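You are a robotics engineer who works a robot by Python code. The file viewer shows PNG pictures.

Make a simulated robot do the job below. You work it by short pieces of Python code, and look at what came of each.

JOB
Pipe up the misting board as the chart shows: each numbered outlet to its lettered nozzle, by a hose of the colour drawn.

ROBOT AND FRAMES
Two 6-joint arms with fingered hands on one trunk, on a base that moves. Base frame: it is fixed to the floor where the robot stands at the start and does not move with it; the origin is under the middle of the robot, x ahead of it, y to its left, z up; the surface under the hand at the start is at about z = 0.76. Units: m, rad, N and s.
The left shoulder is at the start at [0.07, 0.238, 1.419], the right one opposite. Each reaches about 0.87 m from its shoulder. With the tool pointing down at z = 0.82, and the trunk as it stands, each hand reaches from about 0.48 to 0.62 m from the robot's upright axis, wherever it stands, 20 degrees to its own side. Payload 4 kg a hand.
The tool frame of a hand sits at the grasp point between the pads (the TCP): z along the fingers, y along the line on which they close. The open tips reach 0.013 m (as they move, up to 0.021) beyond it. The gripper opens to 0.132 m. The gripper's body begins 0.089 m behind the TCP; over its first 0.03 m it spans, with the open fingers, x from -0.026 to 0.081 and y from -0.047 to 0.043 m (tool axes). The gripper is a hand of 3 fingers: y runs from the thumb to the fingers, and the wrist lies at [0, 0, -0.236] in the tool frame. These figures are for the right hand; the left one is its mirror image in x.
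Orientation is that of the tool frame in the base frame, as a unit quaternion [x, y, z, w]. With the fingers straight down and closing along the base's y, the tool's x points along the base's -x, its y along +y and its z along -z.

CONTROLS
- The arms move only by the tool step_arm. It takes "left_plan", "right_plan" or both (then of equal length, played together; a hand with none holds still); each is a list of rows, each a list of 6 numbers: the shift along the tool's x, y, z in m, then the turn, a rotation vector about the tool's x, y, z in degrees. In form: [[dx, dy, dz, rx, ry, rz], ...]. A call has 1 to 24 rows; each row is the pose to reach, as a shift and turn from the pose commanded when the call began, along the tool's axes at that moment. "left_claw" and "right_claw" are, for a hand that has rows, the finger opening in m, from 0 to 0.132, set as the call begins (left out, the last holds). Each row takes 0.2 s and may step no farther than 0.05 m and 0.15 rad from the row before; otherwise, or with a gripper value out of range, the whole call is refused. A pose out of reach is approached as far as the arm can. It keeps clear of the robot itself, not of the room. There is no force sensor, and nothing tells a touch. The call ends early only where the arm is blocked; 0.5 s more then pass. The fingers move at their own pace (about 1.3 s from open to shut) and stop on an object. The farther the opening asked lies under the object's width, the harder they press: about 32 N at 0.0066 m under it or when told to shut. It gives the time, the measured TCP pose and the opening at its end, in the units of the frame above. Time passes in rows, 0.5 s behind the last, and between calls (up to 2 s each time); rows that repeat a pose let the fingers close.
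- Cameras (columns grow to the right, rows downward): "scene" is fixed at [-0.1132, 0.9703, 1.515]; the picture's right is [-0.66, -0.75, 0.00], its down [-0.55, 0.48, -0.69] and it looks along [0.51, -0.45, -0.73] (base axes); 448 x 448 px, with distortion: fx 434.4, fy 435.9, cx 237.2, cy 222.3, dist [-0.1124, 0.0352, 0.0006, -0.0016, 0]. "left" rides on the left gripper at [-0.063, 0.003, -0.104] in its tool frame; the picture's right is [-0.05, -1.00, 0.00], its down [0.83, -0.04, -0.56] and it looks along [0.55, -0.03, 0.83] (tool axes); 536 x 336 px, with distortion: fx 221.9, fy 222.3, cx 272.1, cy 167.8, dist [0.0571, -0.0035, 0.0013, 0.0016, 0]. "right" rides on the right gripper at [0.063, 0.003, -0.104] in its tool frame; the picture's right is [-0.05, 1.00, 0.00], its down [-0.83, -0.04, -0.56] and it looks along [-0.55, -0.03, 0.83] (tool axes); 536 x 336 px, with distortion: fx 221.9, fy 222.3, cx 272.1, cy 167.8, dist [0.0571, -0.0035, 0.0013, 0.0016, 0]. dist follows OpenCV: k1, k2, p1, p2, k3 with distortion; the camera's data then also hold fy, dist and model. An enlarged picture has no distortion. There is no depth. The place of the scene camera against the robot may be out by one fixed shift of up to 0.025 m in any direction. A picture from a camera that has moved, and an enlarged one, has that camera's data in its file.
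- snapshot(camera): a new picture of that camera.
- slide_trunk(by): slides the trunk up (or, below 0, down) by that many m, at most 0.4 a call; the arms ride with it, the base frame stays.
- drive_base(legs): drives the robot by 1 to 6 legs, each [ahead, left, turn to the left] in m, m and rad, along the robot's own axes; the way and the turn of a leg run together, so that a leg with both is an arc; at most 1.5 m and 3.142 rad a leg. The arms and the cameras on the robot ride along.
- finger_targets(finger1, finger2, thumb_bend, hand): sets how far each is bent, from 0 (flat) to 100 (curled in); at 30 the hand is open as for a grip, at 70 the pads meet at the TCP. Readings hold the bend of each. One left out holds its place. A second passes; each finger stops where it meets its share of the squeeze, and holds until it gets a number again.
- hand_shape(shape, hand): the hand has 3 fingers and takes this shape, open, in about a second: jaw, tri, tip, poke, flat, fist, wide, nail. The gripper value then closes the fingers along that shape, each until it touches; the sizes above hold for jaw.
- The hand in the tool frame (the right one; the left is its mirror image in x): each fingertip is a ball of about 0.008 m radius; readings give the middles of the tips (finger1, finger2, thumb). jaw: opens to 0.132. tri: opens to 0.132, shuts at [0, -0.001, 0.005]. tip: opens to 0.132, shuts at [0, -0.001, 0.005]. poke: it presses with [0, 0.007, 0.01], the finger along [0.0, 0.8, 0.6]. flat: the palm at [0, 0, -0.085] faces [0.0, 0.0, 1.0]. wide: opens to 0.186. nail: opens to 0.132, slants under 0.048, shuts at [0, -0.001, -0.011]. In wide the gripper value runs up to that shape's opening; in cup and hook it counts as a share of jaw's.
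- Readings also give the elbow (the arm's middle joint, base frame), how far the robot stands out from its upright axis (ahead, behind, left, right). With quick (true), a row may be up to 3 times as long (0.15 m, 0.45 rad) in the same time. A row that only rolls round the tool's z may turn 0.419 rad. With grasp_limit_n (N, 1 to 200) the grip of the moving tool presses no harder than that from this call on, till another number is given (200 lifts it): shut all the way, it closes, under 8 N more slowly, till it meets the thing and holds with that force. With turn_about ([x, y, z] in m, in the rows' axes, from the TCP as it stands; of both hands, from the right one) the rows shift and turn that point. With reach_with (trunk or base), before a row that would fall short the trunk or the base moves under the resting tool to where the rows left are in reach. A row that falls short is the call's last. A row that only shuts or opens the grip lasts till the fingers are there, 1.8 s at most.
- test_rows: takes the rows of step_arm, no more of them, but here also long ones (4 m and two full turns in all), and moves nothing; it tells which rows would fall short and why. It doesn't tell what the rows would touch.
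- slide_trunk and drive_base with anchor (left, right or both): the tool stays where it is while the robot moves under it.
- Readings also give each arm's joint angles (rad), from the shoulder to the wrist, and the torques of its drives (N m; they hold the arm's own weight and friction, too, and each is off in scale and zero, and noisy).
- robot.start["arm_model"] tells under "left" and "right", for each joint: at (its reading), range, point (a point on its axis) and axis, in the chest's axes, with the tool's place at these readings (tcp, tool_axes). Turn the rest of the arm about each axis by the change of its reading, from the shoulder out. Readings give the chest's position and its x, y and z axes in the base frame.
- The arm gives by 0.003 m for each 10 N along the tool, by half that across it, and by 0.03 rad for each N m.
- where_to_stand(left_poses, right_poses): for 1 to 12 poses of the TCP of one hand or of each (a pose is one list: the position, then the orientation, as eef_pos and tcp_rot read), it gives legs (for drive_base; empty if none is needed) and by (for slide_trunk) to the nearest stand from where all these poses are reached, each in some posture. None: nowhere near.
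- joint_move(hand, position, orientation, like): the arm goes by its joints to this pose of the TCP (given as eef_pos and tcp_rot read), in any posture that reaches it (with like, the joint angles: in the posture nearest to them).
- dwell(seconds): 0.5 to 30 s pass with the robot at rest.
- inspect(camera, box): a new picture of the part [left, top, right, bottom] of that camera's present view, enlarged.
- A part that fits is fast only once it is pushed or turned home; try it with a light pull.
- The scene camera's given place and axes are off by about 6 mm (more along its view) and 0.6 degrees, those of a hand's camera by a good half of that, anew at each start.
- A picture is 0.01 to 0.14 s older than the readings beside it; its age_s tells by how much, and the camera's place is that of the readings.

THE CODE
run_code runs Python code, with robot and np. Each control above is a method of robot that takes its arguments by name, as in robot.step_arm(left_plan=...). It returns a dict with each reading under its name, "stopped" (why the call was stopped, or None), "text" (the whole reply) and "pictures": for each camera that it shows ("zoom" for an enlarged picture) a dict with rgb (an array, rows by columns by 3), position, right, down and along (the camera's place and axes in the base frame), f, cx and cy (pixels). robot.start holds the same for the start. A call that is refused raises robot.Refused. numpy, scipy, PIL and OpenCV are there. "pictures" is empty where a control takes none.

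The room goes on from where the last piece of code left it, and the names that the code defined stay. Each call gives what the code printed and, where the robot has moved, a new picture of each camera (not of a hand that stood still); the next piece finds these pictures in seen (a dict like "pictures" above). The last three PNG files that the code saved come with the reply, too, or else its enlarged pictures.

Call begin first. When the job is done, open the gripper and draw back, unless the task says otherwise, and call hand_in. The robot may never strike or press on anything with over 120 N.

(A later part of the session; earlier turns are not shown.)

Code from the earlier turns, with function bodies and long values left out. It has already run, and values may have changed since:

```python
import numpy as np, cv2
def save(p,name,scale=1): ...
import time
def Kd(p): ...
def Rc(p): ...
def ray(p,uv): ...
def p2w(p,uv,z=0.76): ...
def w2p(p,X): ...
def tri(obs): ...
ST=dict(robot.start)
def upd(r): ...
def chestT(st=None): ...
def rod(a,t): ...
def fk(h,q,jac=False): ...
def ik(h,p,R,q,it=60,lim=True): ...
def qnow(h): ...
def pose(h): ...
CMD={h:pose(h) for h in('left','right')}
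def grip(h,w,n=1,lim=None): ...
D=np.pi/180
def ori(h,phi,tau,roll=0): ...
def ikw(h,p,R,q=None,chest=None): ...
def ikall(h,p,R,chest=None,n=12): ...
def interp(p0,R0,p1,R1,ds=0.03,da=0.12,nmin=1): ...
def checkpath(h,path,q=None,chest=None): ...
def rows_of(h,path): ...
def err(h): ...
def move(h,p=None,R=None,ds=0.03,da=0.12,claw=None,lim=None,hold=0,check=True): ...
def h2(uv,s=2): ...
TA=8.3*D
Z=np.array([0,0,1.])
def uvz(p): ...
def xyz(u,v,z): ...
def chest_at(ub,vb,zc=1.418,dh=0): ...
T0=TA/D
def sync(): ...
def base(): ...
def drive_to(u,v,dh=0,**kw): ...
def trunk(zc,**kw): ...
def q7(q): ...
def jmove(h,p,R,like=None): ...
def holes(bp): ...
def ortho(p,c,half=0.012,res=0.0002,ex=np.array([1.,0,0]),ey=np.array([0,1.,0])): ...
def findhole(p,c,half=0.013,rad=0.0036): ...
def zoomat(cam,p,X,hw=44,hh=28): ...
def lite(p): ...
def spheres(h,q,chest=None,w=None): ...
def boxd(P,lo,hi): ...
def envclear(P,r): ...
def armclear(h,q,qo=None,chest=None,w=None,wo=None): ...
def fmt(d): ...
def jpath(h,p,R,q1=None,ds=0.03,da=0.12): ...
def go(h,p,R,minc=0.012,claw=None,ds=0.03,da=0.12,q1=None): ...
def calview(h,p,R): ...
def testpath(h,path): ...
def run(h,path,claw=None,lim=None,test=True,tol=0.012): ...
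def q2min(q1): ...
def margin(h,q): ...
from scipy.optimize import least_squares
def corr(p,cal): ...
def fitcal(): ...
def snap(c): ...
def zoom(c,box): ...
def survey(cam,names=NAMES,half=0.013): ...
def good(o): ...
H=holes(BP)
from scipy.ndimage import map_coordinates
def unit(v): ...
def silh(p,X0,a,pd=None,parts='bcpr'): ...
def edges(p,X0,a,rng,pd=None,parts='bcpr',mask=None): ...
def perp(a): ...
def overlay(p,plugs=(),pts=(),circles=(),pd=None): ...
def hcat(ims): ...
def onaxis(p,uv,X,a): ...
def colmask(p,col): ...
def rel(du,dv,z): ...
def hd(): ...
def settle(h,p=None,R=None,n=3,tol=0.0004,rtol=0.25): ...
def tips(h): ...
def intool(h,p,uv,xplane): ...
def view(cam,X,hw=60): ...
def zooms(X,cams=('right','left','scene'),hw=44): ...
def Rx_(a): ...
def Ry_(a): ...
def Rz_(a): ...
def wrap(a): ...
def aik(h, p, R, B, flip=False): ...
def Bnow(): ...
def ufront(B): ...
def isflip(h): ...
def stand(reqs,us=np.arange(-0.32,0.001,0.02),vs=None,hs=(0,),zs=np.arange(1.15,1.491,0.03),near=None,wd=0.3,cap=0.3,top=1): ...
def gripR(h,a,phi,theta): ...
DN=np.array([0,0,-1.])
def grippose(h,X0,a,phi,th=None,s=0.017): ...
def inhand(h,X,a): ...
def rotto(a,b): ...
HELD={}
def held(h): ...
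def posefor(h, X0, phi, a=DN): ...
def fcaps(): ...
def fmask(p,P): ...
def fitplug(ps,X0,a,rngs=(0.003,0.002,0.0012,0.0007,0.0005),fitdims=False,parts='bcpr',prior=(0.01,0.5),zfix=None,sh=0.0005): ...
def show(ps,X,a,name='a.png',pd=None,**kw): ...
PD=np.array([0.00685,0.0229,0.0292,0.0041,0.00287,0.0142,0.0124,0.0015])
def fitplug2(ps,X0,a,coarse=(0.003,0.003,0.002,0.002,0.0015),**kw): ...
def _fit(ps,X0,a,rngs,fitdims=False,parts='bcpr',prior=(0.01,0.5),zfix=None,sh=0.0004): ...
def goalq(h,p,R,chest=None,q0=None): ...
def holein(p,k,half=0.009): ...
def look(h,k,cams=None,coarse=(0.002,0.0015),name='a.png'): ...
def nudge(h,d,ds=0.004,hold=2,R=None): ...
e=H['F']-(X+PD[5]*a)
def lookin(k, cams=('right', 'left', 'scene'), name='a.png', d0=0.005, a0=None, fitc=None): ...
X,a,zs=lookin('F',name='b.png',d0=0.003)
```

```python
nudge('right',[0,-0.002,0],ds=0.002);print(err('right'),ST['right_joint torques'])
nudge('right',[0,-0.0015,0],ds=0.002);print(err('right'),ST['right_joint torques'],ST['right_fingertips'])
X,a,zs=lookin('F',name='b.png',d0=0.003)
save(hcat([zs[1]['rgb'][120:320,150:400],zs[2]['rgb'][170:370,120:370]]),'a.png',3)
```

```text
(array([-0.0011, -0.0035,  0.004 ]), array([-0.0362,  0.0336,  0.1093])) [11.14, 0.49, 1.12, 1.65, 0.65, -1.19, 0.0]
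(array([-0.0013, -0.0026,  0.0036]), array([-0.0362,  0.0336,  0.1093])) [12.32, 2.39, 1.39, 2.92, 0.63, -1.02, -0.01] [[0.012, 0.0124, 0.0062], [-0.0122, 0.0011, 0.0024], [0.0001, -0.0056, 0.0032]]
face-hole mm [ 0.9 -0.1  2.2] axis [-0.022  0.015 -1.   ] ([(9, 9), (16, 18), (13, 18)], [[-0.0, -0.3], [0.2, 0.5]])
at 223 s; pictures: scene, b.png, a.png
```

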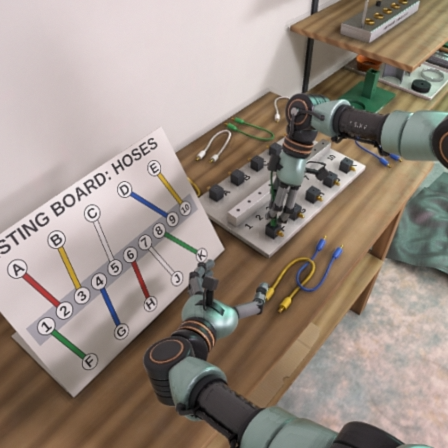

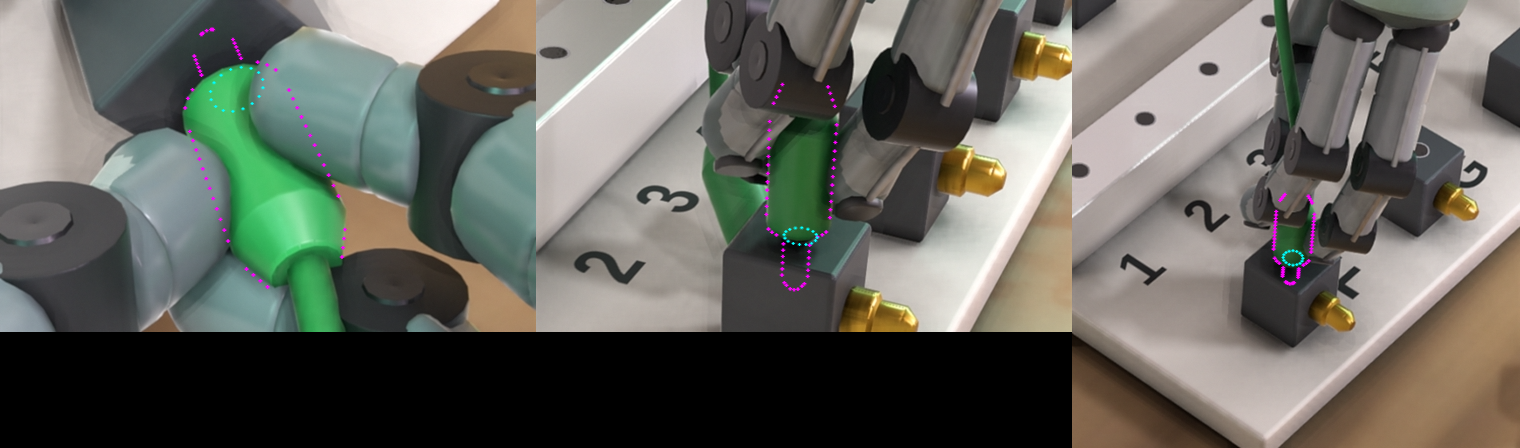

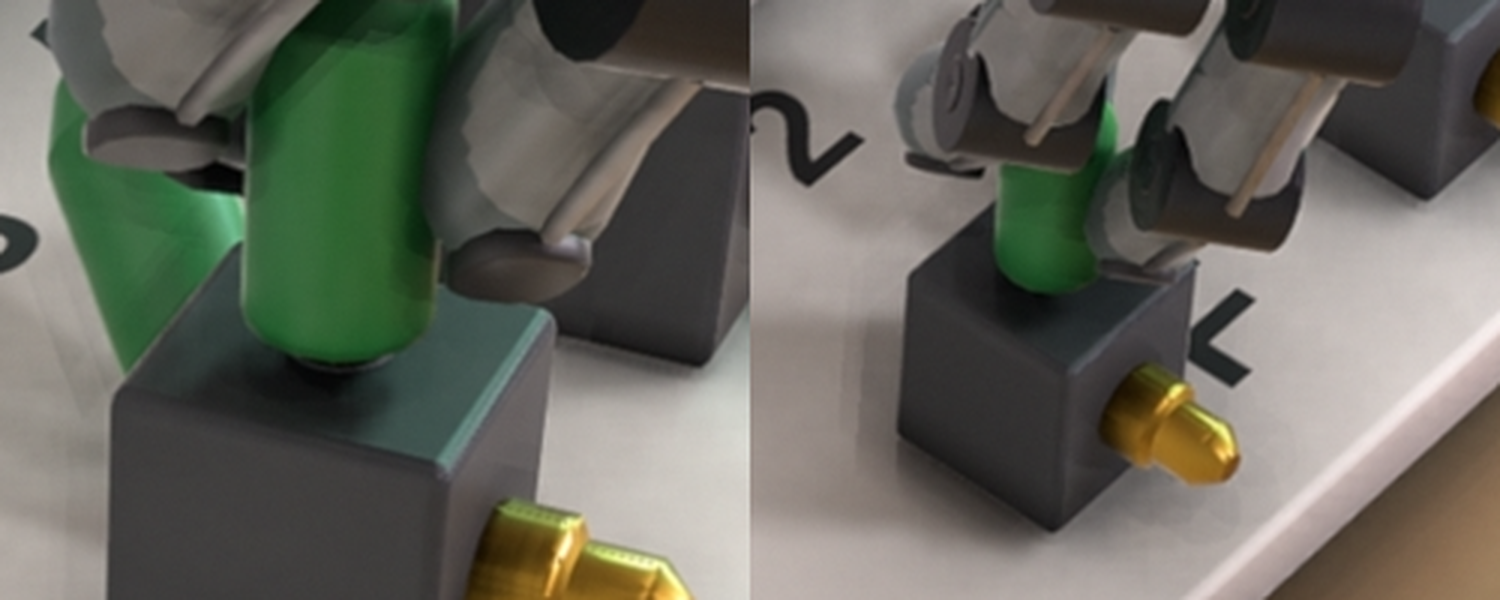

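```python
nudge('right',[0,-0.001,-0.003],ds=0.0015);print(err('right'),ST['right_joint torques'],ST['right_fingertips'])
X,a,zs=lookin('F',name='b.png',d0=0.001)
save(hcat([zs[1]['rgb'][120:320,150:400],zs[2]['rgb'][170:370,120:370]]),'a.png',3)
```

```text
(array([-0.0017, -0.0021,  0.0022]), array([ 0.0143, -0.0669,  0.0891])) [13.22, 1.93, 1.19, 2.18, 0.57, -1.1, -0.05] [[0.012, 0.0124, 0.0062], [-0.0122, 0.0011, 0.0024], [0.0001, -0.0056, 0.0032]]
face-hole mm [ 0.7 -0.4 -0.5] axis [-0.01   0.008 -1.   ] ([(7, 9), (15, 17), (14, 17)], [[-0.2, -0.3], [-0.0, 0.3]])
at 224 s; pictures: scene, b.png, a.png
```

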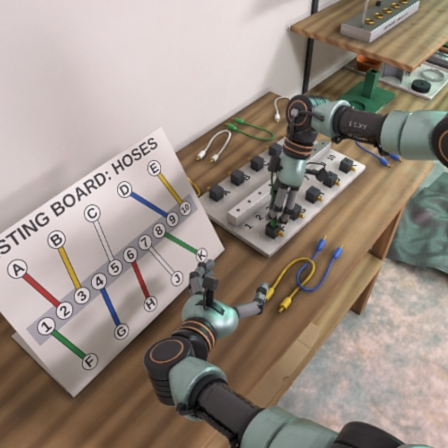

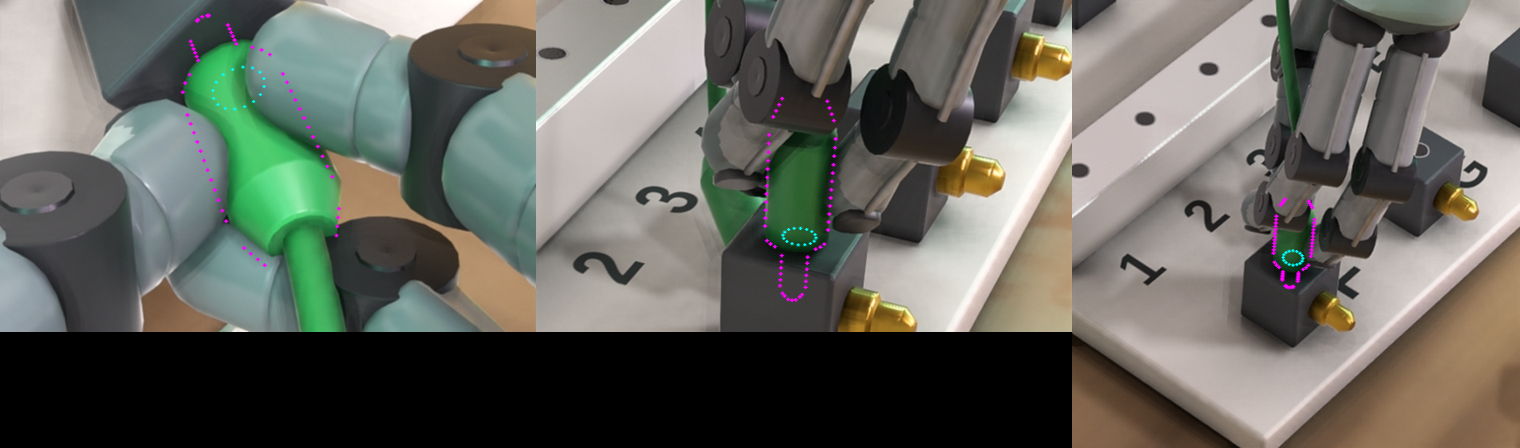

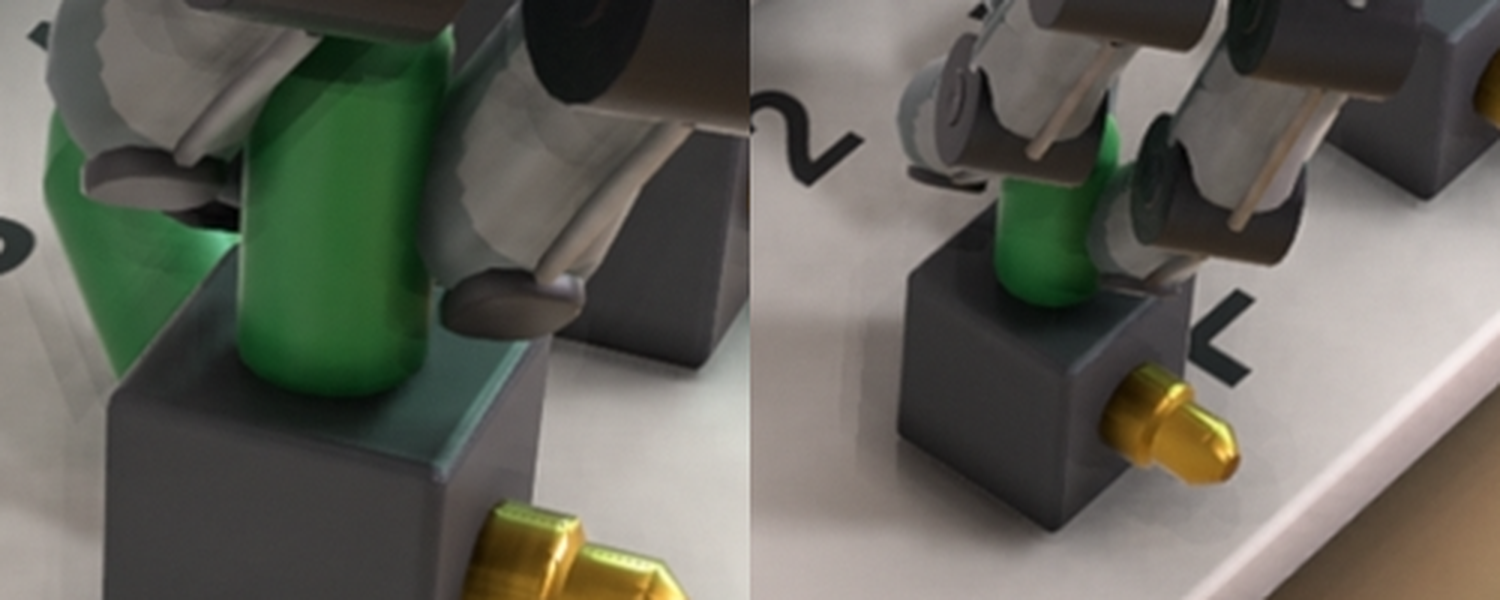

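```python
nudge('right',[0,0,-0.002],ds=0.002);print(err('right'),pose('right')[0],ST['right_joint torques'])
X,a,zs=lookin('F',name='b.png',d0=0.0)
nudge('right',[0,-0.0005,0.004],ds=0.002);print(err('right'),pose('right')[0],ST['right_joint torques'])
nudge('right',[0,0,0.0015],ds=0.002);print(err('right'),pose('right')[0],ST['right_joint torques'])
X,a,zs=lookin('F',name='b.png',d0=0.0)
nudge('right',[0,0,0.0012],ds=0.002);print(err('right'),pose('right')[0],ST['right_joint torques'])
X,a,zs=lookin('F',name='b.png',d0=0.0)
```

```text
(array([-0.0021, -0.0018,  0.004 ]), array([ 0.1149, -0.0163,  0.0968])) [0.3444 0.4667 0.8232] [11.74, 1.84, 1.04, 1.83, 0.31, -1.37, -0.06]
face-hole mm [ 0.2  0.5 -0.1] axis [-0.005  0.028 -1.   ] ([(8, 10), (15, 17), (14, 17)], [[-0.4, -0.3], [0.0, 0.0]])
(array([-0.0009, -0.002 ,  0.0001]), array([-0.0862, -0.1175,  0.0814])) [0.3456 0.466  0.8233] [13.34, 2.62, 1.13, 2.98, 0.7, -0.65, -0.02]
(array([-0.001 , -0.002 , -0.0013]), array([-0.0862, -0.1175,  0.0814])) [0.3455 0.466  0.8234] [14.82, 1.82, 1.32, 3.41, 0.92, -0.66, -0.09]
face-hole mm [ 0.5 -0.1 -0.4] axis [-0.008  0.031 -0.999] ([(10, 10), (15, 16), (16, 17)], [[-0.1, -0.3], [0.1, 0.3]])
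(array([-0.0018, -0.0008, -0.0016]), array([-0.0356, -0.218 ,  0.0612])) [0.3447 0.4672 0.8243] [17.46, 3.11, 1.52, 4.29, 1.07, -0.82, -0.01]
face-hole mm [ 0.6 -0.1 -0.4] axis [-0.005  0.029 -1.   ] ([(10, 11), (14, 16), (14, 16)], [[-0.2, -0.3], [0.1, 0.3]])
at 228 s; pictures: scene, b.png
```

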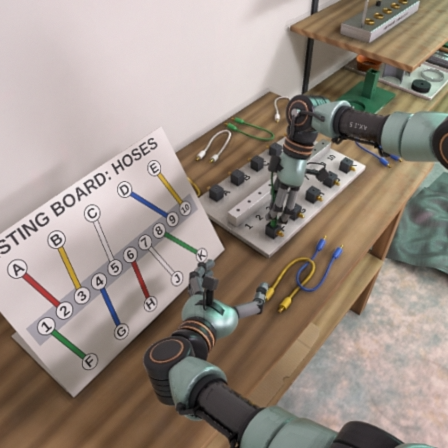

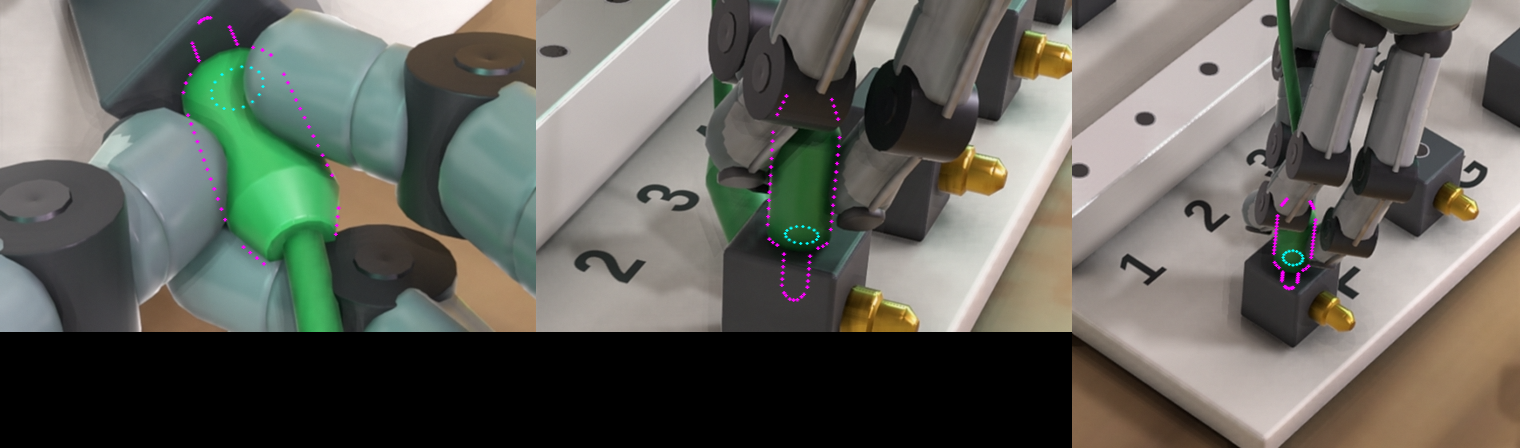

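```python
nudge('right',[0,0,-0.004],ds=0.002)
grip('right',0.035,n=2,lim=12)
s1=view('scene',H['F']+[0,0,0.04],60)
nudge('right',xyz(-0.02,0.025,0.035),ds=0.008)
s2=view('scene',H['F']+[0,0,0.04],60)
nudge('right',xyz(-0.03,0.0,0.10),ds=0.015)
go('right',xyz(0.36,0.27,1.0),ori('right',T0+70,25,180))
robot.dwell(seconds=1)
s3=view('scene',H['F']+[0,0,0.04],60)
save(hcat([s1['rgb'],s2['rgb'],s3['rgb']]),'a.png')
l=view('left',H['F']+[0,0,0.04],110);save(l,'b.png')
```

```text
at 240 s; pictures: scene, right, a.png, b.png
```

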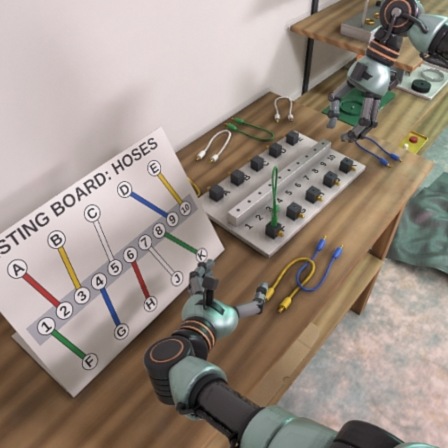

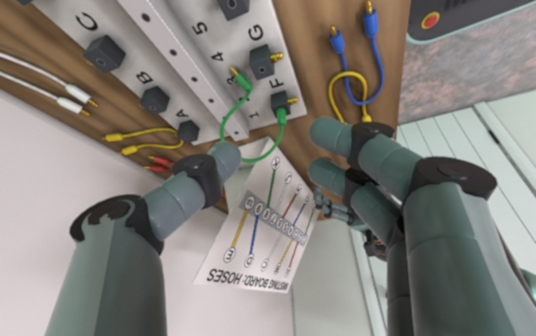

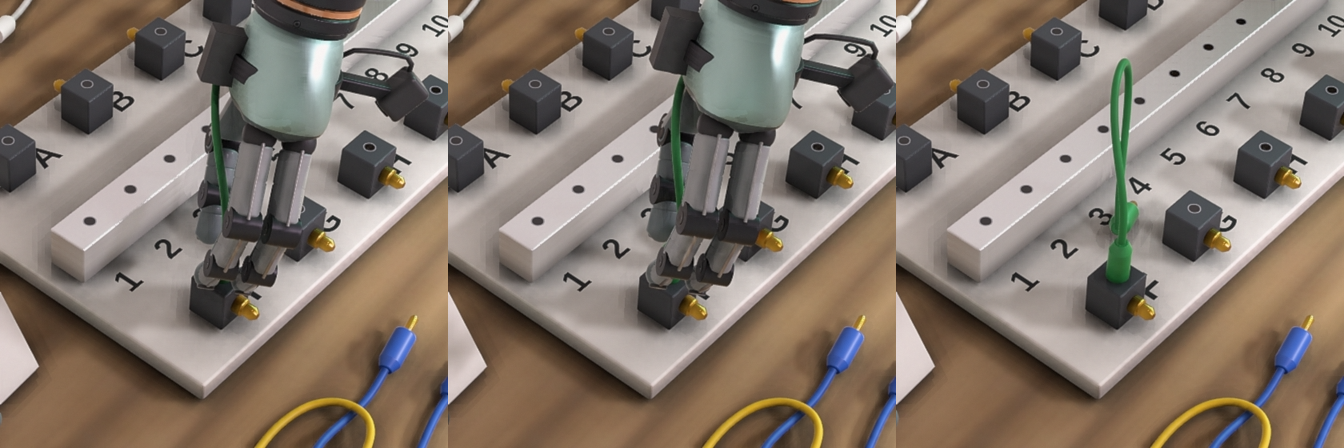

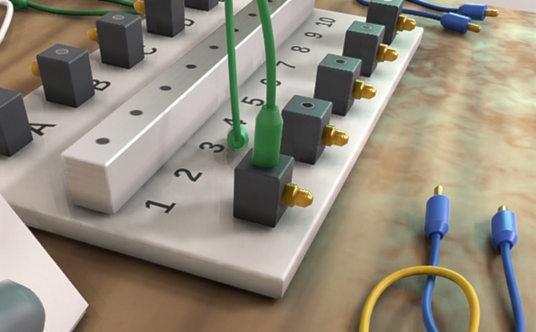

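```python
HL=0.24
def hosemask(p,col):
    if col!='white': m=colmask(p,col)
    else:
        g=cv2.cvtColor(p['rgb'],cv2.COLOR_RGB2LAB).astype(np.float32);L=g[...,0];k=int(p.get('kpx',9))|1
        th=cv2.morphologyEx(L,cv2.MORPH_TOPHAT,cv2.getStructuringElement(cv2.MORPH_ELLIPSE,(k,k)));m=(th>14)&(L>140)&(np.hypot(g[...,1]-128,g[...,2]-128)<14)
    m=m.astype(np.uint8);dt=cv2.distanceTransform(1-m,cv2.DIST_L2,5)-np.minimum(cv2.distanceTransform(m,cv2.DIST_L2,5),p.get('kpx',9)/4)+p.get('kpx',9)/4*0.6
    return np.maximum(cv2.GaussianBlur(dt,(0,0),1.0),0)
def resample(P,n):
    s=np.r_[0,np.cumsum(np.linalg.norm(np.diff(P,axis=0),axis=1))];t=np.linspace(0,s[-1],n);return np.stack([np.interp(t,s,P[:,i]) for i in range(3)],1)
def arch(P0,P1,L=HL,n=17):
    lo,hi=0.0,0.4;t=np.linspace(0,1,60)[:,None];dirn=unit((P1-P0)*[1,1,0]);w=max(0,0.06-np.linalg.norm((P1-P0)[:2]))*0.6
    for _ in range(20):
        k=(lo+hi)/2;C=(1-t)**3*P0+3*(1-t)**2*t*(P0+k*Z-w*dirn)+3*(1-t)*t*t*(P1+k*Z+w*dirn)+t**3*P1
        if np.linalg.norm(np.diff(C,axis=0),axis=1).sum()>L:hi=k
        else:lo=k
    return resample(C,n)
def fithose(ps,col,inits,fix0=True,fix1=None,L=HL,keep=4):
    for p in ps:
        c=inits[0].mean(0);p['pxm']=p['f']/abs((c-p['position'])@p['along']);p['kpx']=max(5,0.0045*p['pxm']*2.2);p['dt']=hosemask(p,col)
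    def data(C,sc):
        Dn=np.vstack([C,(C[1:]+C[:-1])/2]);out=[]
        for p in ps:
            uv=w2p(p,Dn);Hh,Ww=p['dt'].shape;d=map_coordinates(p['dt'],[uv[:,1],uv[:,0]],order=1,mode='nearest')/p['pxm']
            d=np.where((uv[:,0]<0)|(uv[:,0]>Ww-1)|(uv[:,1]<0)|(uv[:,1]>Hh-1),np.minimum(d,0.004),d)
            out.append(sc/0.002*np.sqrt(np.log1p((d/sc)**2)))
        return np.concatenate(out)
    inits=sorted(inits,key=lambda C:(data(C,0.01)**2).sum())[:keep];best=None
    for C0 in inits:
        n=len(C0);x=(C0*1000).ravel()
        def res(x,sc):
            C=x.reshape(-1,3)/1000;sg=np.diff(C,axis=0)
            o=[data(C,sc),(np.linalg.norm(sg,axis=1)-L/(n-1))/0.0004,np.diff(sg,axis=0).ravel()/0.006,np.diff(sg,2,axis=0).ravel()/0.003,(C-C0).ravel()/0.1]
            if fix0:o.append((C[0]-C0[0])/0.0005)
            if fix1 is not None:o.append((C[-1]-fix1)/0.001)
            return np.concatenate(o)
        for sc in(0.01,0.003):
            s=least_squares(res,x,args=(sc,),max_nfev=25,diff_step=None,x_scale=1.0,jac=lambda x,sc:np.stack([(res(x+0.5*e,sc)-res(x-0.5*e,sc)) for e in np.eye(len(x))],1));x=s.x
        if best is None or s.cost<best[0]:best=(s.cost,x.reshape(-1,3)/1000)
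    return best[1],best[0]
def showhose(ps,C,name='a.png',pts=()):
    ims=[]
    for p in ps:
        im=p['rgb'].copy()
        for i,uv in enumerate(w2p(p,C)):cv2.circle(im,(int(round(uv[0])),int(round(uv[1]))),2,(255,0,255),-1)
        for X in pts:
            uv=w2p(p,X);cv2.drawMarker(im,(int(round(uv[0])),int(round(uv[1]))),(0,255,255),cv2.MARKER_CROSS,11,1)
        ims.append(im)
    save(hcat(ims),name)
def region(cam,c,rad):
    p=snap(cam);d=(np.array(c)-p['position'])@p['along']
    if d<0.03:return None
    hh=int(np.clip(p['f']*rad/d,28,167 if cam!='scene' else 220));return zoomat(cam,p,np.array(c),min(267,int(hh*1.6)) if cam!='scene' else hh,hh)
go('left',xyz(0.36,0.64,0.95),ori('left',T0-75,72,0))
c=H['F']+[0,0,0.05];ps=[z for z in(region(cm,c,0.11) for cm in('right','left','scene')) if z is not None]
top=H['F']+[0,0,PD[2]]
inits=[arch(top,np.array([top[0]+r*np.cos(az*D),top[1]+r*np.sin(az*D),0.785])) for az in range(0,360,15) for r in(0.04,0.065,0.09)]
t=time.time();C,cost=fithose(ps,'green',inits,keep=2);print(time.time()-t,cost);print(np.array([uvz(x) for x in C]))
showhose(ps,C)
```

```text
3.813711404800415 21.377599243136174
[[0.4039 0.4186 0.8361]
 [0.4059 0.4164 0.8508]
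 [0.4098 0.4137 0.8651]
 [0.4155 0.41   0.8785]
 [0.4225 0.4048 0.8907]
 [0.4304 0.3972 0.901 ]
 [0.4382 0.3864 0.9078]
 [0.4453 0.3733 0.9093]
 [0.4512 0.3604 0.9045]
 [0.4552 0.3506 0.8939]
 [0.4562 0.3462 0.8797]
 [0.4546 0.3472 0.8648]
 [0.4515 0.3517 0.8508]
 [0.4479 0.3576 0.8375]
 [0.4443 0.3636 0.8242]
 [0.4408 0.369  0.8107]
 [0.4373 0.3737 0.7969]]
at 241 s; pictures: scene, left, a.png
```

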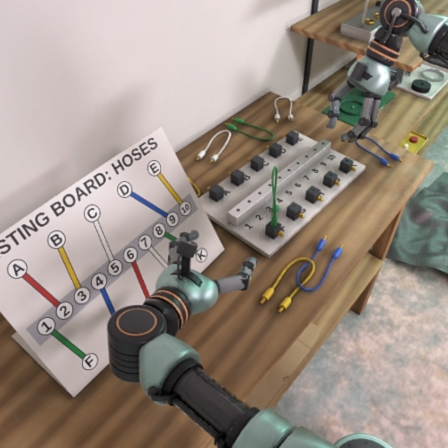

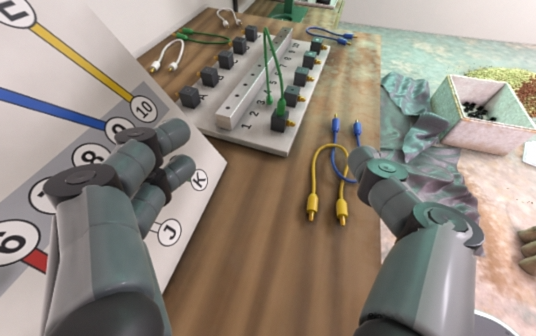

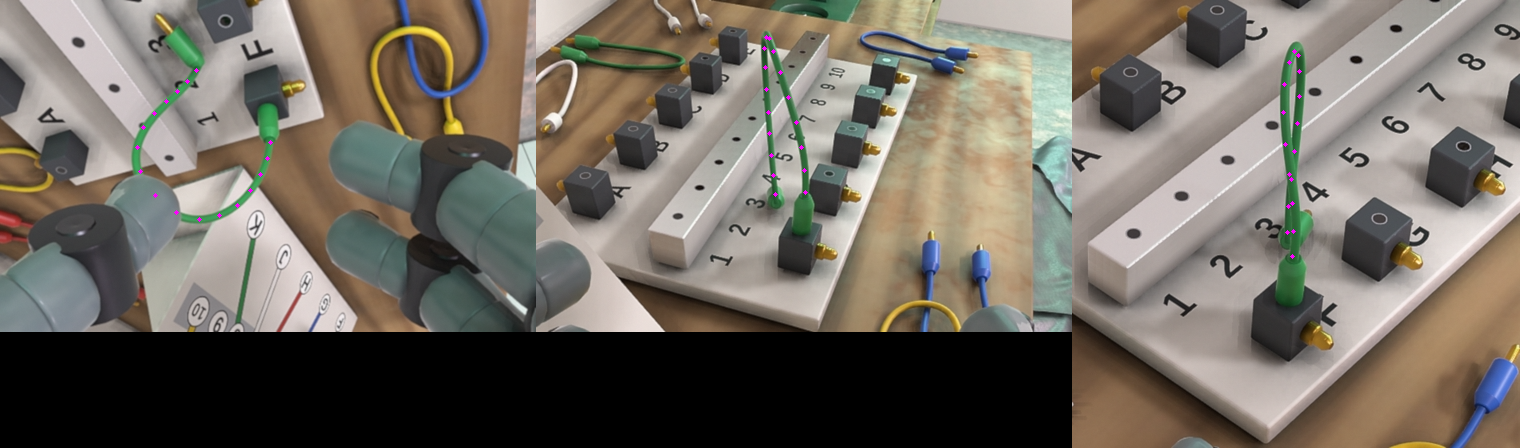

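```python
def ringR(phi,tau): return ori('left',T0+phi,tau,90)
DL=unit([0.012,0.0215,0.0005])
def pinch_frame(th,h='right'):
    sx=1 if h=='right' else -1;d=DL*[sx,1,1];t=unit(np.cross(d,[0,0,1.])*sx);z=unit(np.array([0,0,1.])-d*d[2])
    ah=np.cos(th*D)*z+np.sin(th*D)*t;fh=np.sin(th*D)*z-np.cos(th*D)*t   # fh: horizontal way the hand points
    return ah,fh
def pinchpose(X0,a,phi,th=42,s=0.016,bias=0.001,h='right'):
    ah,fh=pinch_frame(th,h);g=np.array([np.cos(phi*D),np.sin(phi*D),0]);g=unit(g-(g@a)*a)
    R=np.stack([a,g,np.cross(a,g)],1)@np.stack([ah,fh,np.cross(ah,fh)],1).T
    m=np.array([0.006*(1 if h=='right' else -1),0.0,0.0045])+bias*fh
    return X0-s*a-R@m,R
print(pinch_frame(42))
ap=C[6:8].mean(0)
for ph,ta in[(-115,35),(-100,40),(-125,25)]:
  for pr in(75,90):
    Rc_=ringR(ph,ta);pc=ap+0.016*Rc_[:,2]
    rq=[('left',pc,Rc_),('left',pc-0.06*Rc_[:,2],Rc_),('left',xyz(0.445,0.41,0.945),ringR(-90,45)),('right',*pinchpose(xyz(0.465,0.41,0.83),DN,T0+pr),True),('right',*pinchpose(xyz(0.465,0.34,0.83),DN,T0+pr),True),('right',*pinchpose(H['1'],DN,T0+pr),True)]
    print(ph,ta,pr,uvz(rq[3][2][:,2]),stand(rq,wd=0.05),stand(rq[:3],wd=0.05),stand(rq[2:],wd=0.05))
```

```text
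(array([ 0.5769, -0.3393,  0.743 ]), array([-0.6555,  0.3503,  0.669 ]))
-115 35 75 [ 0.1535  0.6515 -0.743 ] (array([-0.16,  0.42,  0.  ,  1.24]), np.float64(0.13831099972822086)) (array([-0.04,  0.3 ,  0.  ,  1.48]), np.float64(0.29770747593418556)) (array([-0.2 ,  0.46,  0.  ,  1.18]), np.float64(0.23273399175847148))
-115 35 90 [-0.0203  0.669  -0.743 ] (array([-0.16,  0.44,  0.  ,  1.21]), np.float64(0.09324246432048243)) (array([-0.04,  0.3 ,  0.  ,  1.48]), np.float64(0.29770747593418556)) (array([-0.12,  0.4 ,  0.  ,  1.27]), np.float64(0.16952554200419812))
-100 40 75 [ 0.1535  0.6515 -0.743 ] (array([-0.2 ,  0.42,  0.  ,  1.18]), np.float64(0.18100744659947998)) (array([-0.12,  0.36,  0.  ,  1.39]), np.float64(0.3094243338563249)) (array([-0.2 ,  0.46,  0.  ,  1.18]), np.float64(0.23273399175847148))
-100 40 90 [-0.0203  0.669  -0.743 ] (array([-0.14,  0.4 ,  0.  ,  1.24]), np.float64(0.07426088216322557)) (array([-0.12,  0.36,  0.  ,  1.39]), np.float64(0.3094243338563249)) (array([-0.12,  0.4 ,  0.  ,  1.27]), np.float64(0.16952554200419812))
-125 25 75 [ 0.1535  0.6515 -0.743 ] (array([-0.16,  0.4 ,  0.  ,  1.24]), np.float64(0.1121306247668965)) (array([-0.06,  0.26,  0.  ,  1.48]), np.float64(0.27232197236879374)) (array([-0.2 ,  0.46,  0.  ,  1.18]), np.float64(0.23273399175847148))
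-125 25 90 [-0.0203  0.669  -0.743 ] (array([-0.16,  0.42,  0.  ,  1.21]), np.float64(0.051410284641114634)) (array([-0.06,  0.26,  0.  ,  1.48]), np.float64(0.27232197236879374)) (array([-0.12,  0.4 ,  0.  ,  1.27]), np.float64(0.16952554200419812))
at 241 s; pictures: none, as the robot has not moved
```

```python
def chestB(B): return xyz(B[0],B[1],B[3])+rod([0,0,1],TA+B[2]*D)@np.array([0.003,0,0]),rod([0,0,1],TA+B[2]*D)
def restand(B,minc=0.03,anchor=None):
    B=np.array(B,float);B0=Bnow();assert ufront(B[None])[0]<=0.232
    up=B[3]>B0[3];mid=np.r_[B0[:3],B[3]] if up else np.r_[B[:3],B0[3]]
    free=[h for h in('left','right') if anchor not in(h,'both')];d={}
    for a_,b_ in((B0,mid),(mid,B)):
        for t in np.linspace(0,1,12)[1:]:
            ch=chestB(a_+(b_-a_)*t)
            for h in free:
                for k,v in envclear(*spheres(h,qnow(h),ch)).items(): d[h+k]=min(d.get(h+k,9),v)
    if d and min(d.values())<minc: raise RuntimeError(f'restand clearance {fmt(d)}')
    kw={'anchor':anchor} if anchor else {}
    def tr():
        if abs(B[3]-B0[3])>0.008: trunk(B[3],**kw)
    if up: tr()
    if np.linalg.norm((B-B0)[:2])>0.012 or abs(B[2]-B0[2])>1.5: drive_to(*B[:3],**kw)
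    if not up: tr()
def park(h,dz=-0.14,R=None,du=0.52,dv=None):
    R=R if R is not None else (ori('left',hd()-50,60) if h=='left' else ori('right',hd()+65,60,180))
    return go(h,rel(du,(0.16 if h=='left' else -0.13) if dv is None else dv,ST['chest position'][2]+dz),R)
go('left',xyz(0.33,0.70,1.10),ori('left',T0-65,65))
park('left');park('right')
restand([-0.18,0.42,0,1.22])
grip('left',0.05)
Rc_=ringR(-108,38);pc=ap+0.016*Rc_[:,2]
go('left',xyz(0.40,0.47,1.03),Rc_)
go('left',pc-0.07*Rc_[:,2],Rc_)
go('right',xyz(0.44,0.22,0.95),pinchpose(H['1'],DN,T0+75)[1])
print(qnow('left'),qnow('right'),armclear('left',qnow('left')))
```

```text
base [-0.175   0.4172  0.0079] None
trunk [-0.2336, 0.3906, 1.222] None
Traceback (most recent call last):
  File "code65", line 27, in <module>
    go('left',xyz(0.40,0.47,1.03),Rc_)
    ~~^^^^^^^^^^^^^^^^^^^^^^^^^^^^^^^^
  File "code20", line 47, in go
    path,qs=jpath(h,np.array(p,float),R,q1,ds,da);cl=[armclear(h,q) for q in qs[1:]]
            ~~~~~^^^^^^^^^^^^^^^^^^^^^^^^^^^^^^^^
  File "code20", line 38, in jpath
    q0=qnow(h);q1=goalq(h,p,R) if q1 is None else q1;c,A=chestT()
                  ~~~~~^^^^^^^
  File "code55", line 4, in goalq
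    if m[0]<-0.2: raise RuntimeError(f'out of reach {q[0]} {m[0]:.2f}')
                  ^^^^^^^^^^^^^^^^^^^^^^^^^^^^^^^^^^^^^^^^^^^^^^^^^^^^^
RuntimeError: out of reach [ 0.9376 -0.1051  1.2464  0.7485 -2.202  -1.3445] -0.20
at 256 s; pictures: scene, right, left
```

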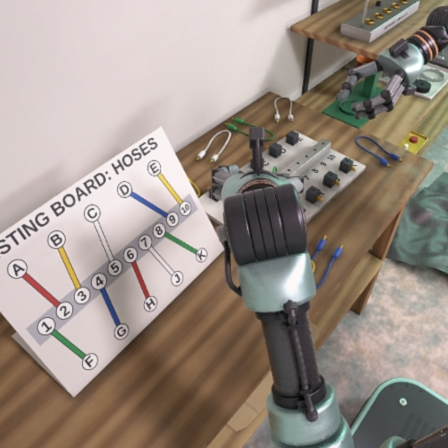

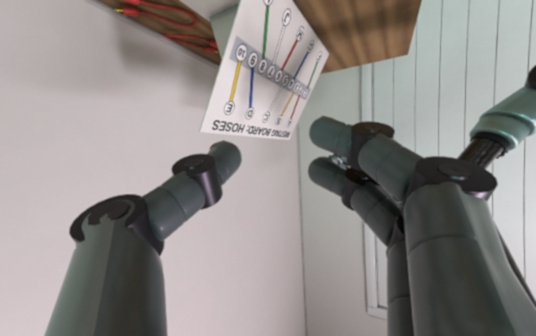

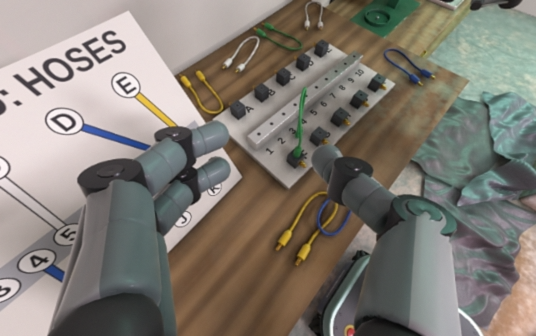

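```python
HOSES={'cur':C}
def hoseclear(h,q,chest=None,skip=()):
    P,r=spheres(h,q,chest);Q=[resample(c,33) for k,c in HOSES.items() if k not in skip]
    if not Q:return 1.
    Q=np.vstack(Q);return float((np.linalg.norm(P[:,None]-Q[None],axis=2)-r[:,None]).min()-0.003)
def go(h,p,R,minc=0.012,claw=None,ds=0.03,da=0.12,q1=None,minh=0.008,skip=()):
    path,qs=jpath(h,np.array(p,float),R,q1,ds,da);cl=[armclear(h,q) for q in qs[1:]]
    d={k:min(x[k] for x in cl) for k in cl[0]};hc=min(hoseclear(h,q,None,skip) for q in qs[1:])
    if min(d.values())<minc or hc<minh:raise RuntimeError(f'clearance {fmt(d)} hoses {hc:.3f}')
    return run(h,path,claw)
print(aik('left',pc-0.07*Rc_[:,2],Rc_,Bnow()),aik('left',pc,Rc_,Bnow()))
trunk(1.27)
print(aik('left',pc-0.07*Rc_[:,2],Rc_,Bnow()),aik('left',pc,Rc_,Bnow()))
go('left',pc-0.07*Rc_[:,2],Rc_)
go('right',xyz(0.42,0.22,0.93),pinchpose(H['1'],DN,T0+75)[1])
print(qnow('left'),qnow('right'),armclear('left',qnow('left')))
ps=[z for z in(region(cm,ap-[0,0,0.04],0.11) for cm in('right','left','scene')) if z is not None]
showhose(ps,C,pts=tips('left'))
```

```text
(array([[ 1.0678, -0.1839,  0.7166,  0.5922, -1.8494, -1.5684]]), array([0.1506])) (array([[ 1.0058, -0.251 ,  0.6448,  0.5323, -1.7142, -1.6027]]), array([0.1799]))
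trunk [-0.2334, 0.3907, 1.2685] None
(array([[ 1.0477, -0.1782,  0.6082,  0.5752, -1.7462, -1.6467]]), array([0.1506])) (array([[ 1.0456, -0.2387,  0.4241,  0.5403, -1.5604, -1.7007]]), array([0.0033]))
[ 1.038 -0.183  0.639  0.571 -1.758 -1.642] [ 0.541  0.291  1.398 -2.149  1.728  0.915] {'table': 0.16202506063821076, 'board': 0.11902506063821072, 'wall': 0.2709198059106245, 'chart': 0.07431708406076344, 'other': 0.13029401393016568}
at 269 s; pictures: scene, right, left, a.png
```

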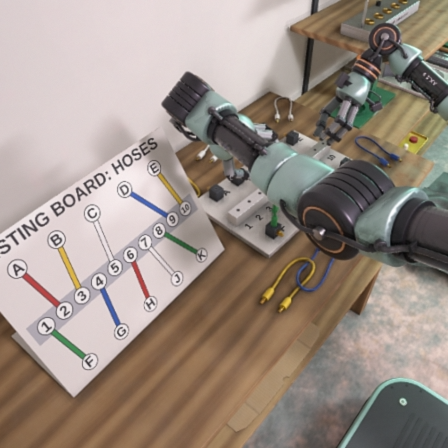

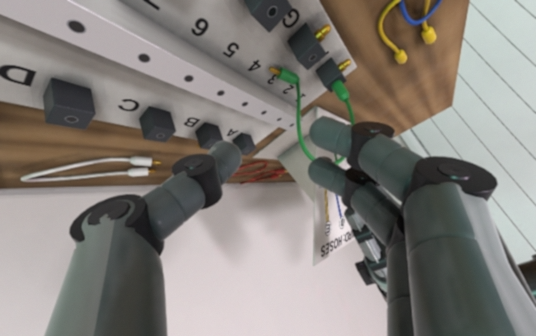

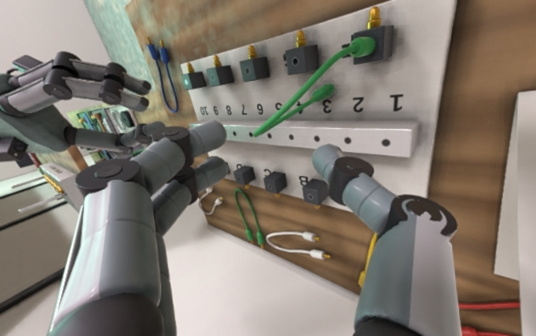

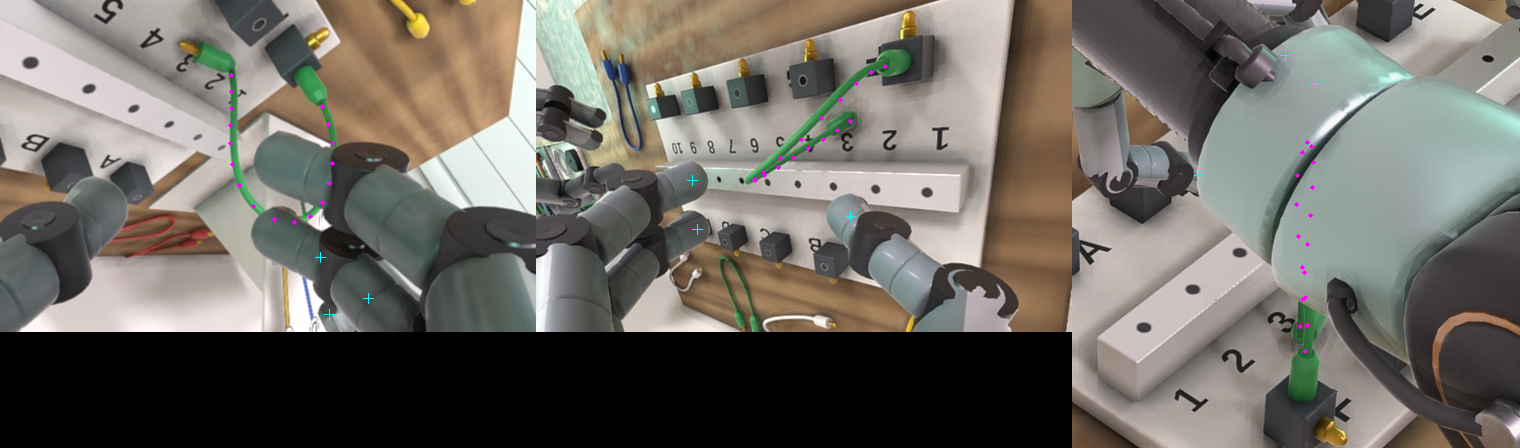

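```python
restand([-0.15,0.42,0,1.27],anchor='both')
print(uvz(pose('left')[0]),uvz(pc-0.07*Rc_[:,2]))
C,cost=fithose([z for z in(region(cm,ap-[0,0,0.04],0.11) for cm in('right','left')) if z is not None],'green',[C]);HOSES['cur']=C;ap=C[6:8].mean(0);print(cost,uvz(ap))
for dz in(0.016,0.025):
    pc=ap+dz*Rc_[:,2];print(np.round((C-pc)@Rc_*1000).astype(int).tolist())
```

```text
base [-0.1536  0.4237  0.1798] None
[0.4501 0.412  0.9518] [0.452  0.4115 0.9511]
36.58275626366294 [0.4401 0.3778 0.9092]
[[-47, -67, 25], [-45, -55, 16], [-41, -44, 7], [-34, -34, -3], [-26, -25, -12], [-16, -15, -18], [-5, -4, -19], [5, 4, -13], [15, 9, -3], [22, 9, 10], [24, 4, 24], [21, -5, 36], [17, -17, 44], [12, -29, 52], [7, -41, 59], [2, -53, 66], [-2, -66, 74]]
[[-47, -67, 16], [-45, -55, 7], [-41, -44, -2], [-34, -34, -12], [-26, -25, -21], [-16, -15, -27], [-5, -4, -28], [5, 4, -22], [15, 9, -12], [22, 9, 1], [24, 4, 15], [21, -5, 27], [17, -17, 35], [12, -29, 43], [7, -41, 50], [2, -53, 57], [-2, -66, 65]]
at 270 s; pictures: scene, 757_zoom.png, 759_zoom.png
```

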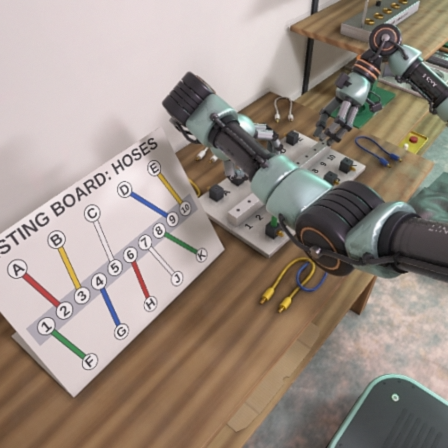

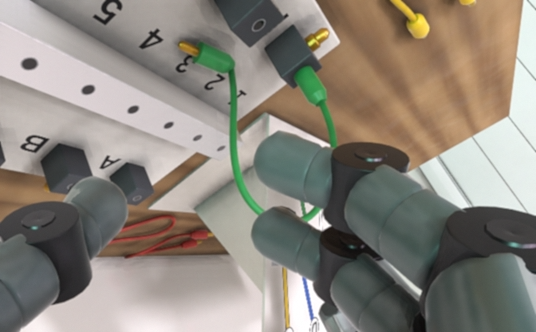

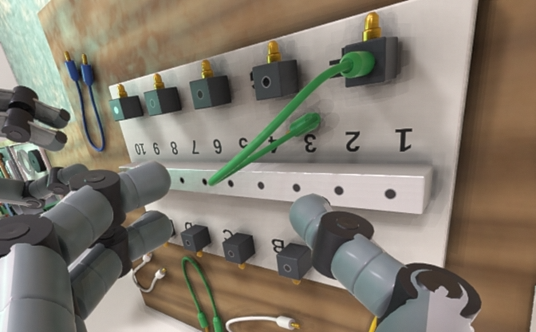

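```python
pc=ap+0.028*Rc_[:,2]-0.004*Rc_[:,0]
go('left',pc-0.07*Rc_[:,2],Rc_)
move('left',pc,Rc_,ds=0.01)
grip('left',0.0,n=2,lim=5);print(ST['left_fingertips'])
l1=snap('left')
go('left',xyz(0.445,0.385,0.925),ringR(-95,45),ds=0.006,da=0.04,skip=('cur',))
robot.dwell(seconds=1)
save(hcat([l1['rgb'],snap('left')['rgb'],snap('right')['rgb']]),'a.png')
```

```text
[[-0.0113, 0.0038, 0.0035], [0.0117, 0.0039, 0.0049], [0.0001, -0.0047, 0.0031]]
at 280 s; pictures: scene, left, a.png
```

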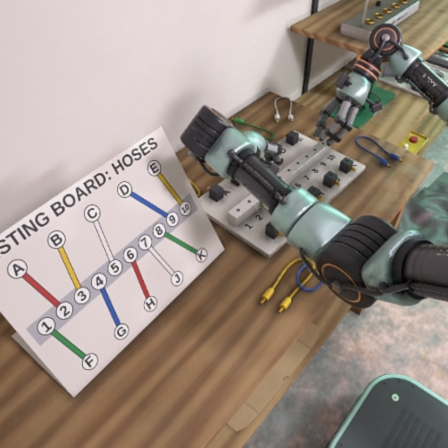

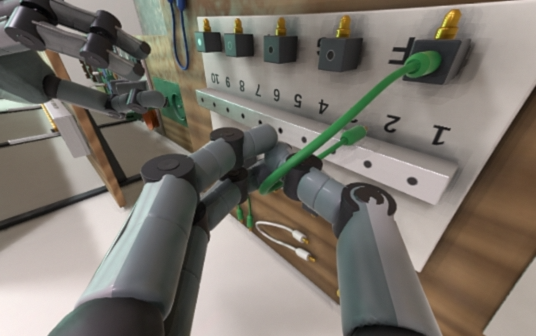

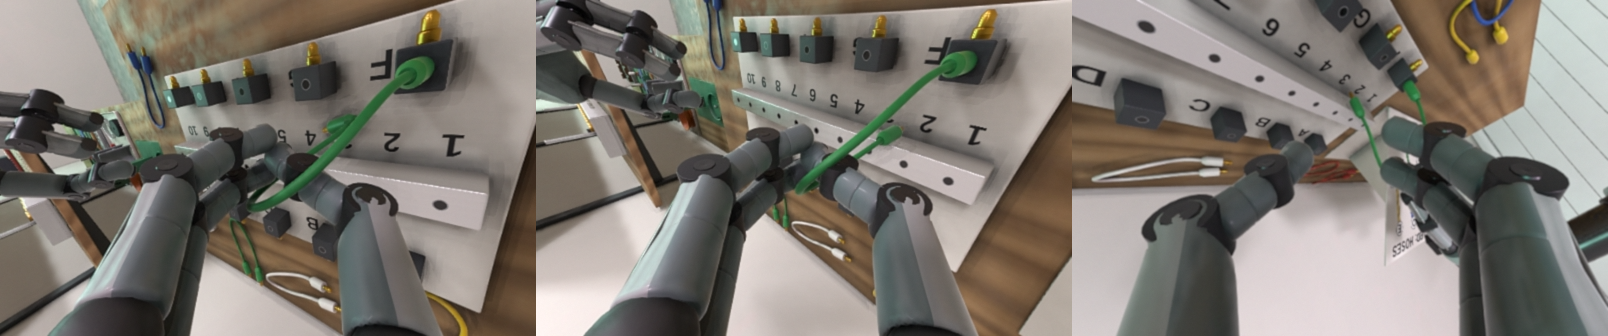

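```python
def findplug(col,guess,cams,rad=0.04,a0=DN,zr=None,pics=None):
    # brute search of a plug body against the colour masks, then the edge fit
    ps=pics or [z for z in(region(cm,guess,rad+0.025) for cm in cams) if z is not None]
    g=np.arange(-rad,rad+1e-9,0.002);gz=g if zr is None else np.arange(-zr,zr+1e-9,0.002)
    G=np.stack(np.meshgrid(g,g,gz,indexing='ij'),-1).reshape(-1,3)+guess;sc=np.zeros(len(G))
    for p in ps:
        m=colmask(p,col).astype(np.uint8);pxm=p['f']/((guess-p['position'])@p['along'])
        dt=np.minimum(cv2.distanceTransform(m,cv2.DIST_L2,5)/pxm,0.0065)
        for s in(-0.005,0,0.005):
            c=(G+s*a0-p['position'])@Rc(p);uv=c[:,:2]/c[:,2:]*p['f']+[p['cx'],p['cy']]
            sc+=map_coordinates(dt,[uv[:,1],uv[:,0]],order=1,mode='constant')
    Xc=G[sc.argmax()];return Xc,sc.max()/len(ps)/3,ps
def getplug(col,guess,cams=('right','left'),rad=0.04,a0=DN,zr=None,name='a.png',Xc=None):
    if Xc is None: Xc,sc,ps=findplug(col,np.array(guess),cams,rad,a0,zr)
    else: sc=0
    return refit(Xc+0.0125*a0,a0,cams,name,coarse=(0.004,0.003,0.003,0.002,0.0015),info=round(sc*1000,1))
def refit(X,a,cams=('right','left'),name='a.png',coarse=(0.002,0.0015),info='',marks=(),**kw):
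    zs=[z for z in(region(cm,X-0.008*a,0.03) for cm in cams) if z is not None]
    X,a,inl=fitplug2(zs,X,a,coarse=coarse,**kw);print('plug',np.round(uvz(X),4),np.round(uvz(a),3),inl,info)
    if name: show(zs,X,a,name,pts=marks)
    return X,a
X,a=getplug('green',xyz(0.46,0.39,0.82))
go('left',xyz(0.445,0.39,0.937),ringR(-92,45),ds=0.004,da=0.04,skip=('cur',))
robot.dwell(seconds=1.5)
X,a=getplug('green',X+[0,0,0.03],name='b.png')
```

```text
plug [0.4665 0.3771 0.7981] [ 0.005 -0.006 -1.   ] ([(46, 53), (52, 55)], [[0.1, -0.7]]) 5.7
plug [0.4741 0.3826 0.8115] [-0.006 -0.003 -1.   ] ([(44, 56), (49, 57)], [[0.0, -0.5]]) 5.6
at 283 s; pictures: scene, left, a.png, b.png
```

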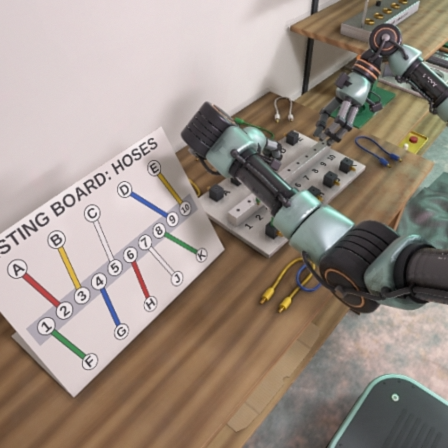

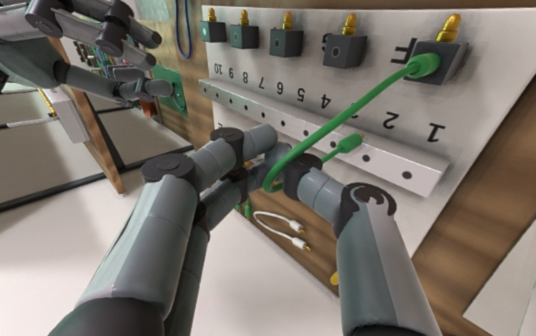

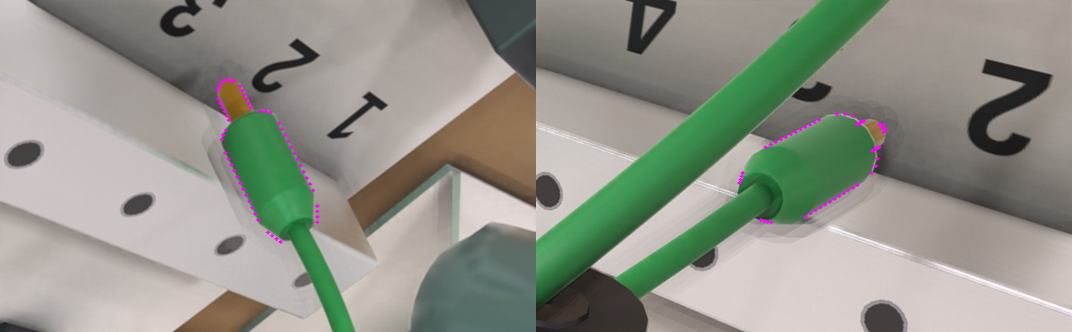

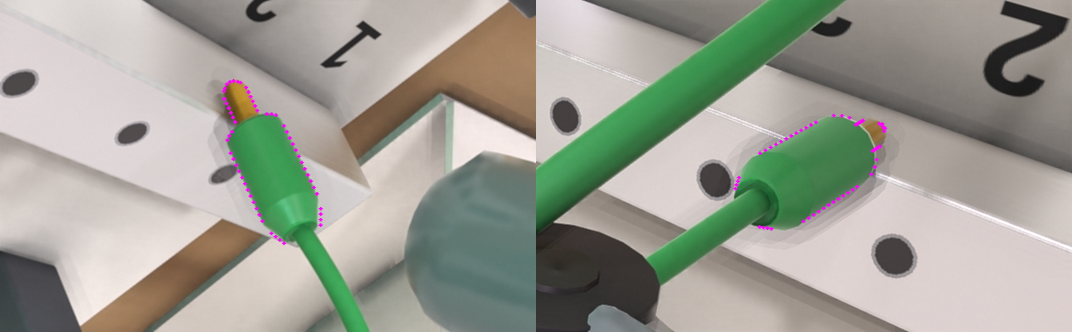

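```python
go('left',xyz(0.443,0.40,0.947),ringR(-90,47),ds=0.004,da=0.04,skip=('cur',))
robot.dwell(seconds=1.5)
X,a=getplug('green',X+[0,0,0.015],name='b.png')
for th in(40,45,50):
    pg,Rg=pinchpose(X,a,T0+78,th);q,m=aik('right',pg,Rg,Bnow(),True);print(th,q,m,fmt(armclear('right',q[0],w=0.03)))
```

```text
plug [0.4829 0.3897 0.8263] [ 0.004 -0.008 -1.   ] ([(39, 46), (45, 57)], [[0.1, -0.3]]) 5.8
40 [[ 0.6817 -0.1024  0.9525 -2.5509  1.4655  0.7578]] [0.3091] {'table': 0.069, 'board': 0.026, 'wall': 0.296, 'chart': 0.099, 'other': 0.013}
45 [[ 0.6655 -0.0725  0.9401 -2.4378  1.4344  0.7134]] [0.4161] {'table': 0.069, 'board': 0.026, 'wall': 0.296, 'chart': 0.101, 'other': 0.018}
50 [[ 0.6545 -0.0449  0.9134 -2.3234  1.4034  0.6596]] [0.3947] {'table': 0.069, 'board': 0.026, 'wall': 0.297, 'chart': 0.103, 'other': 0.02}
at 286 s; pictures: scene, left, b.png
```

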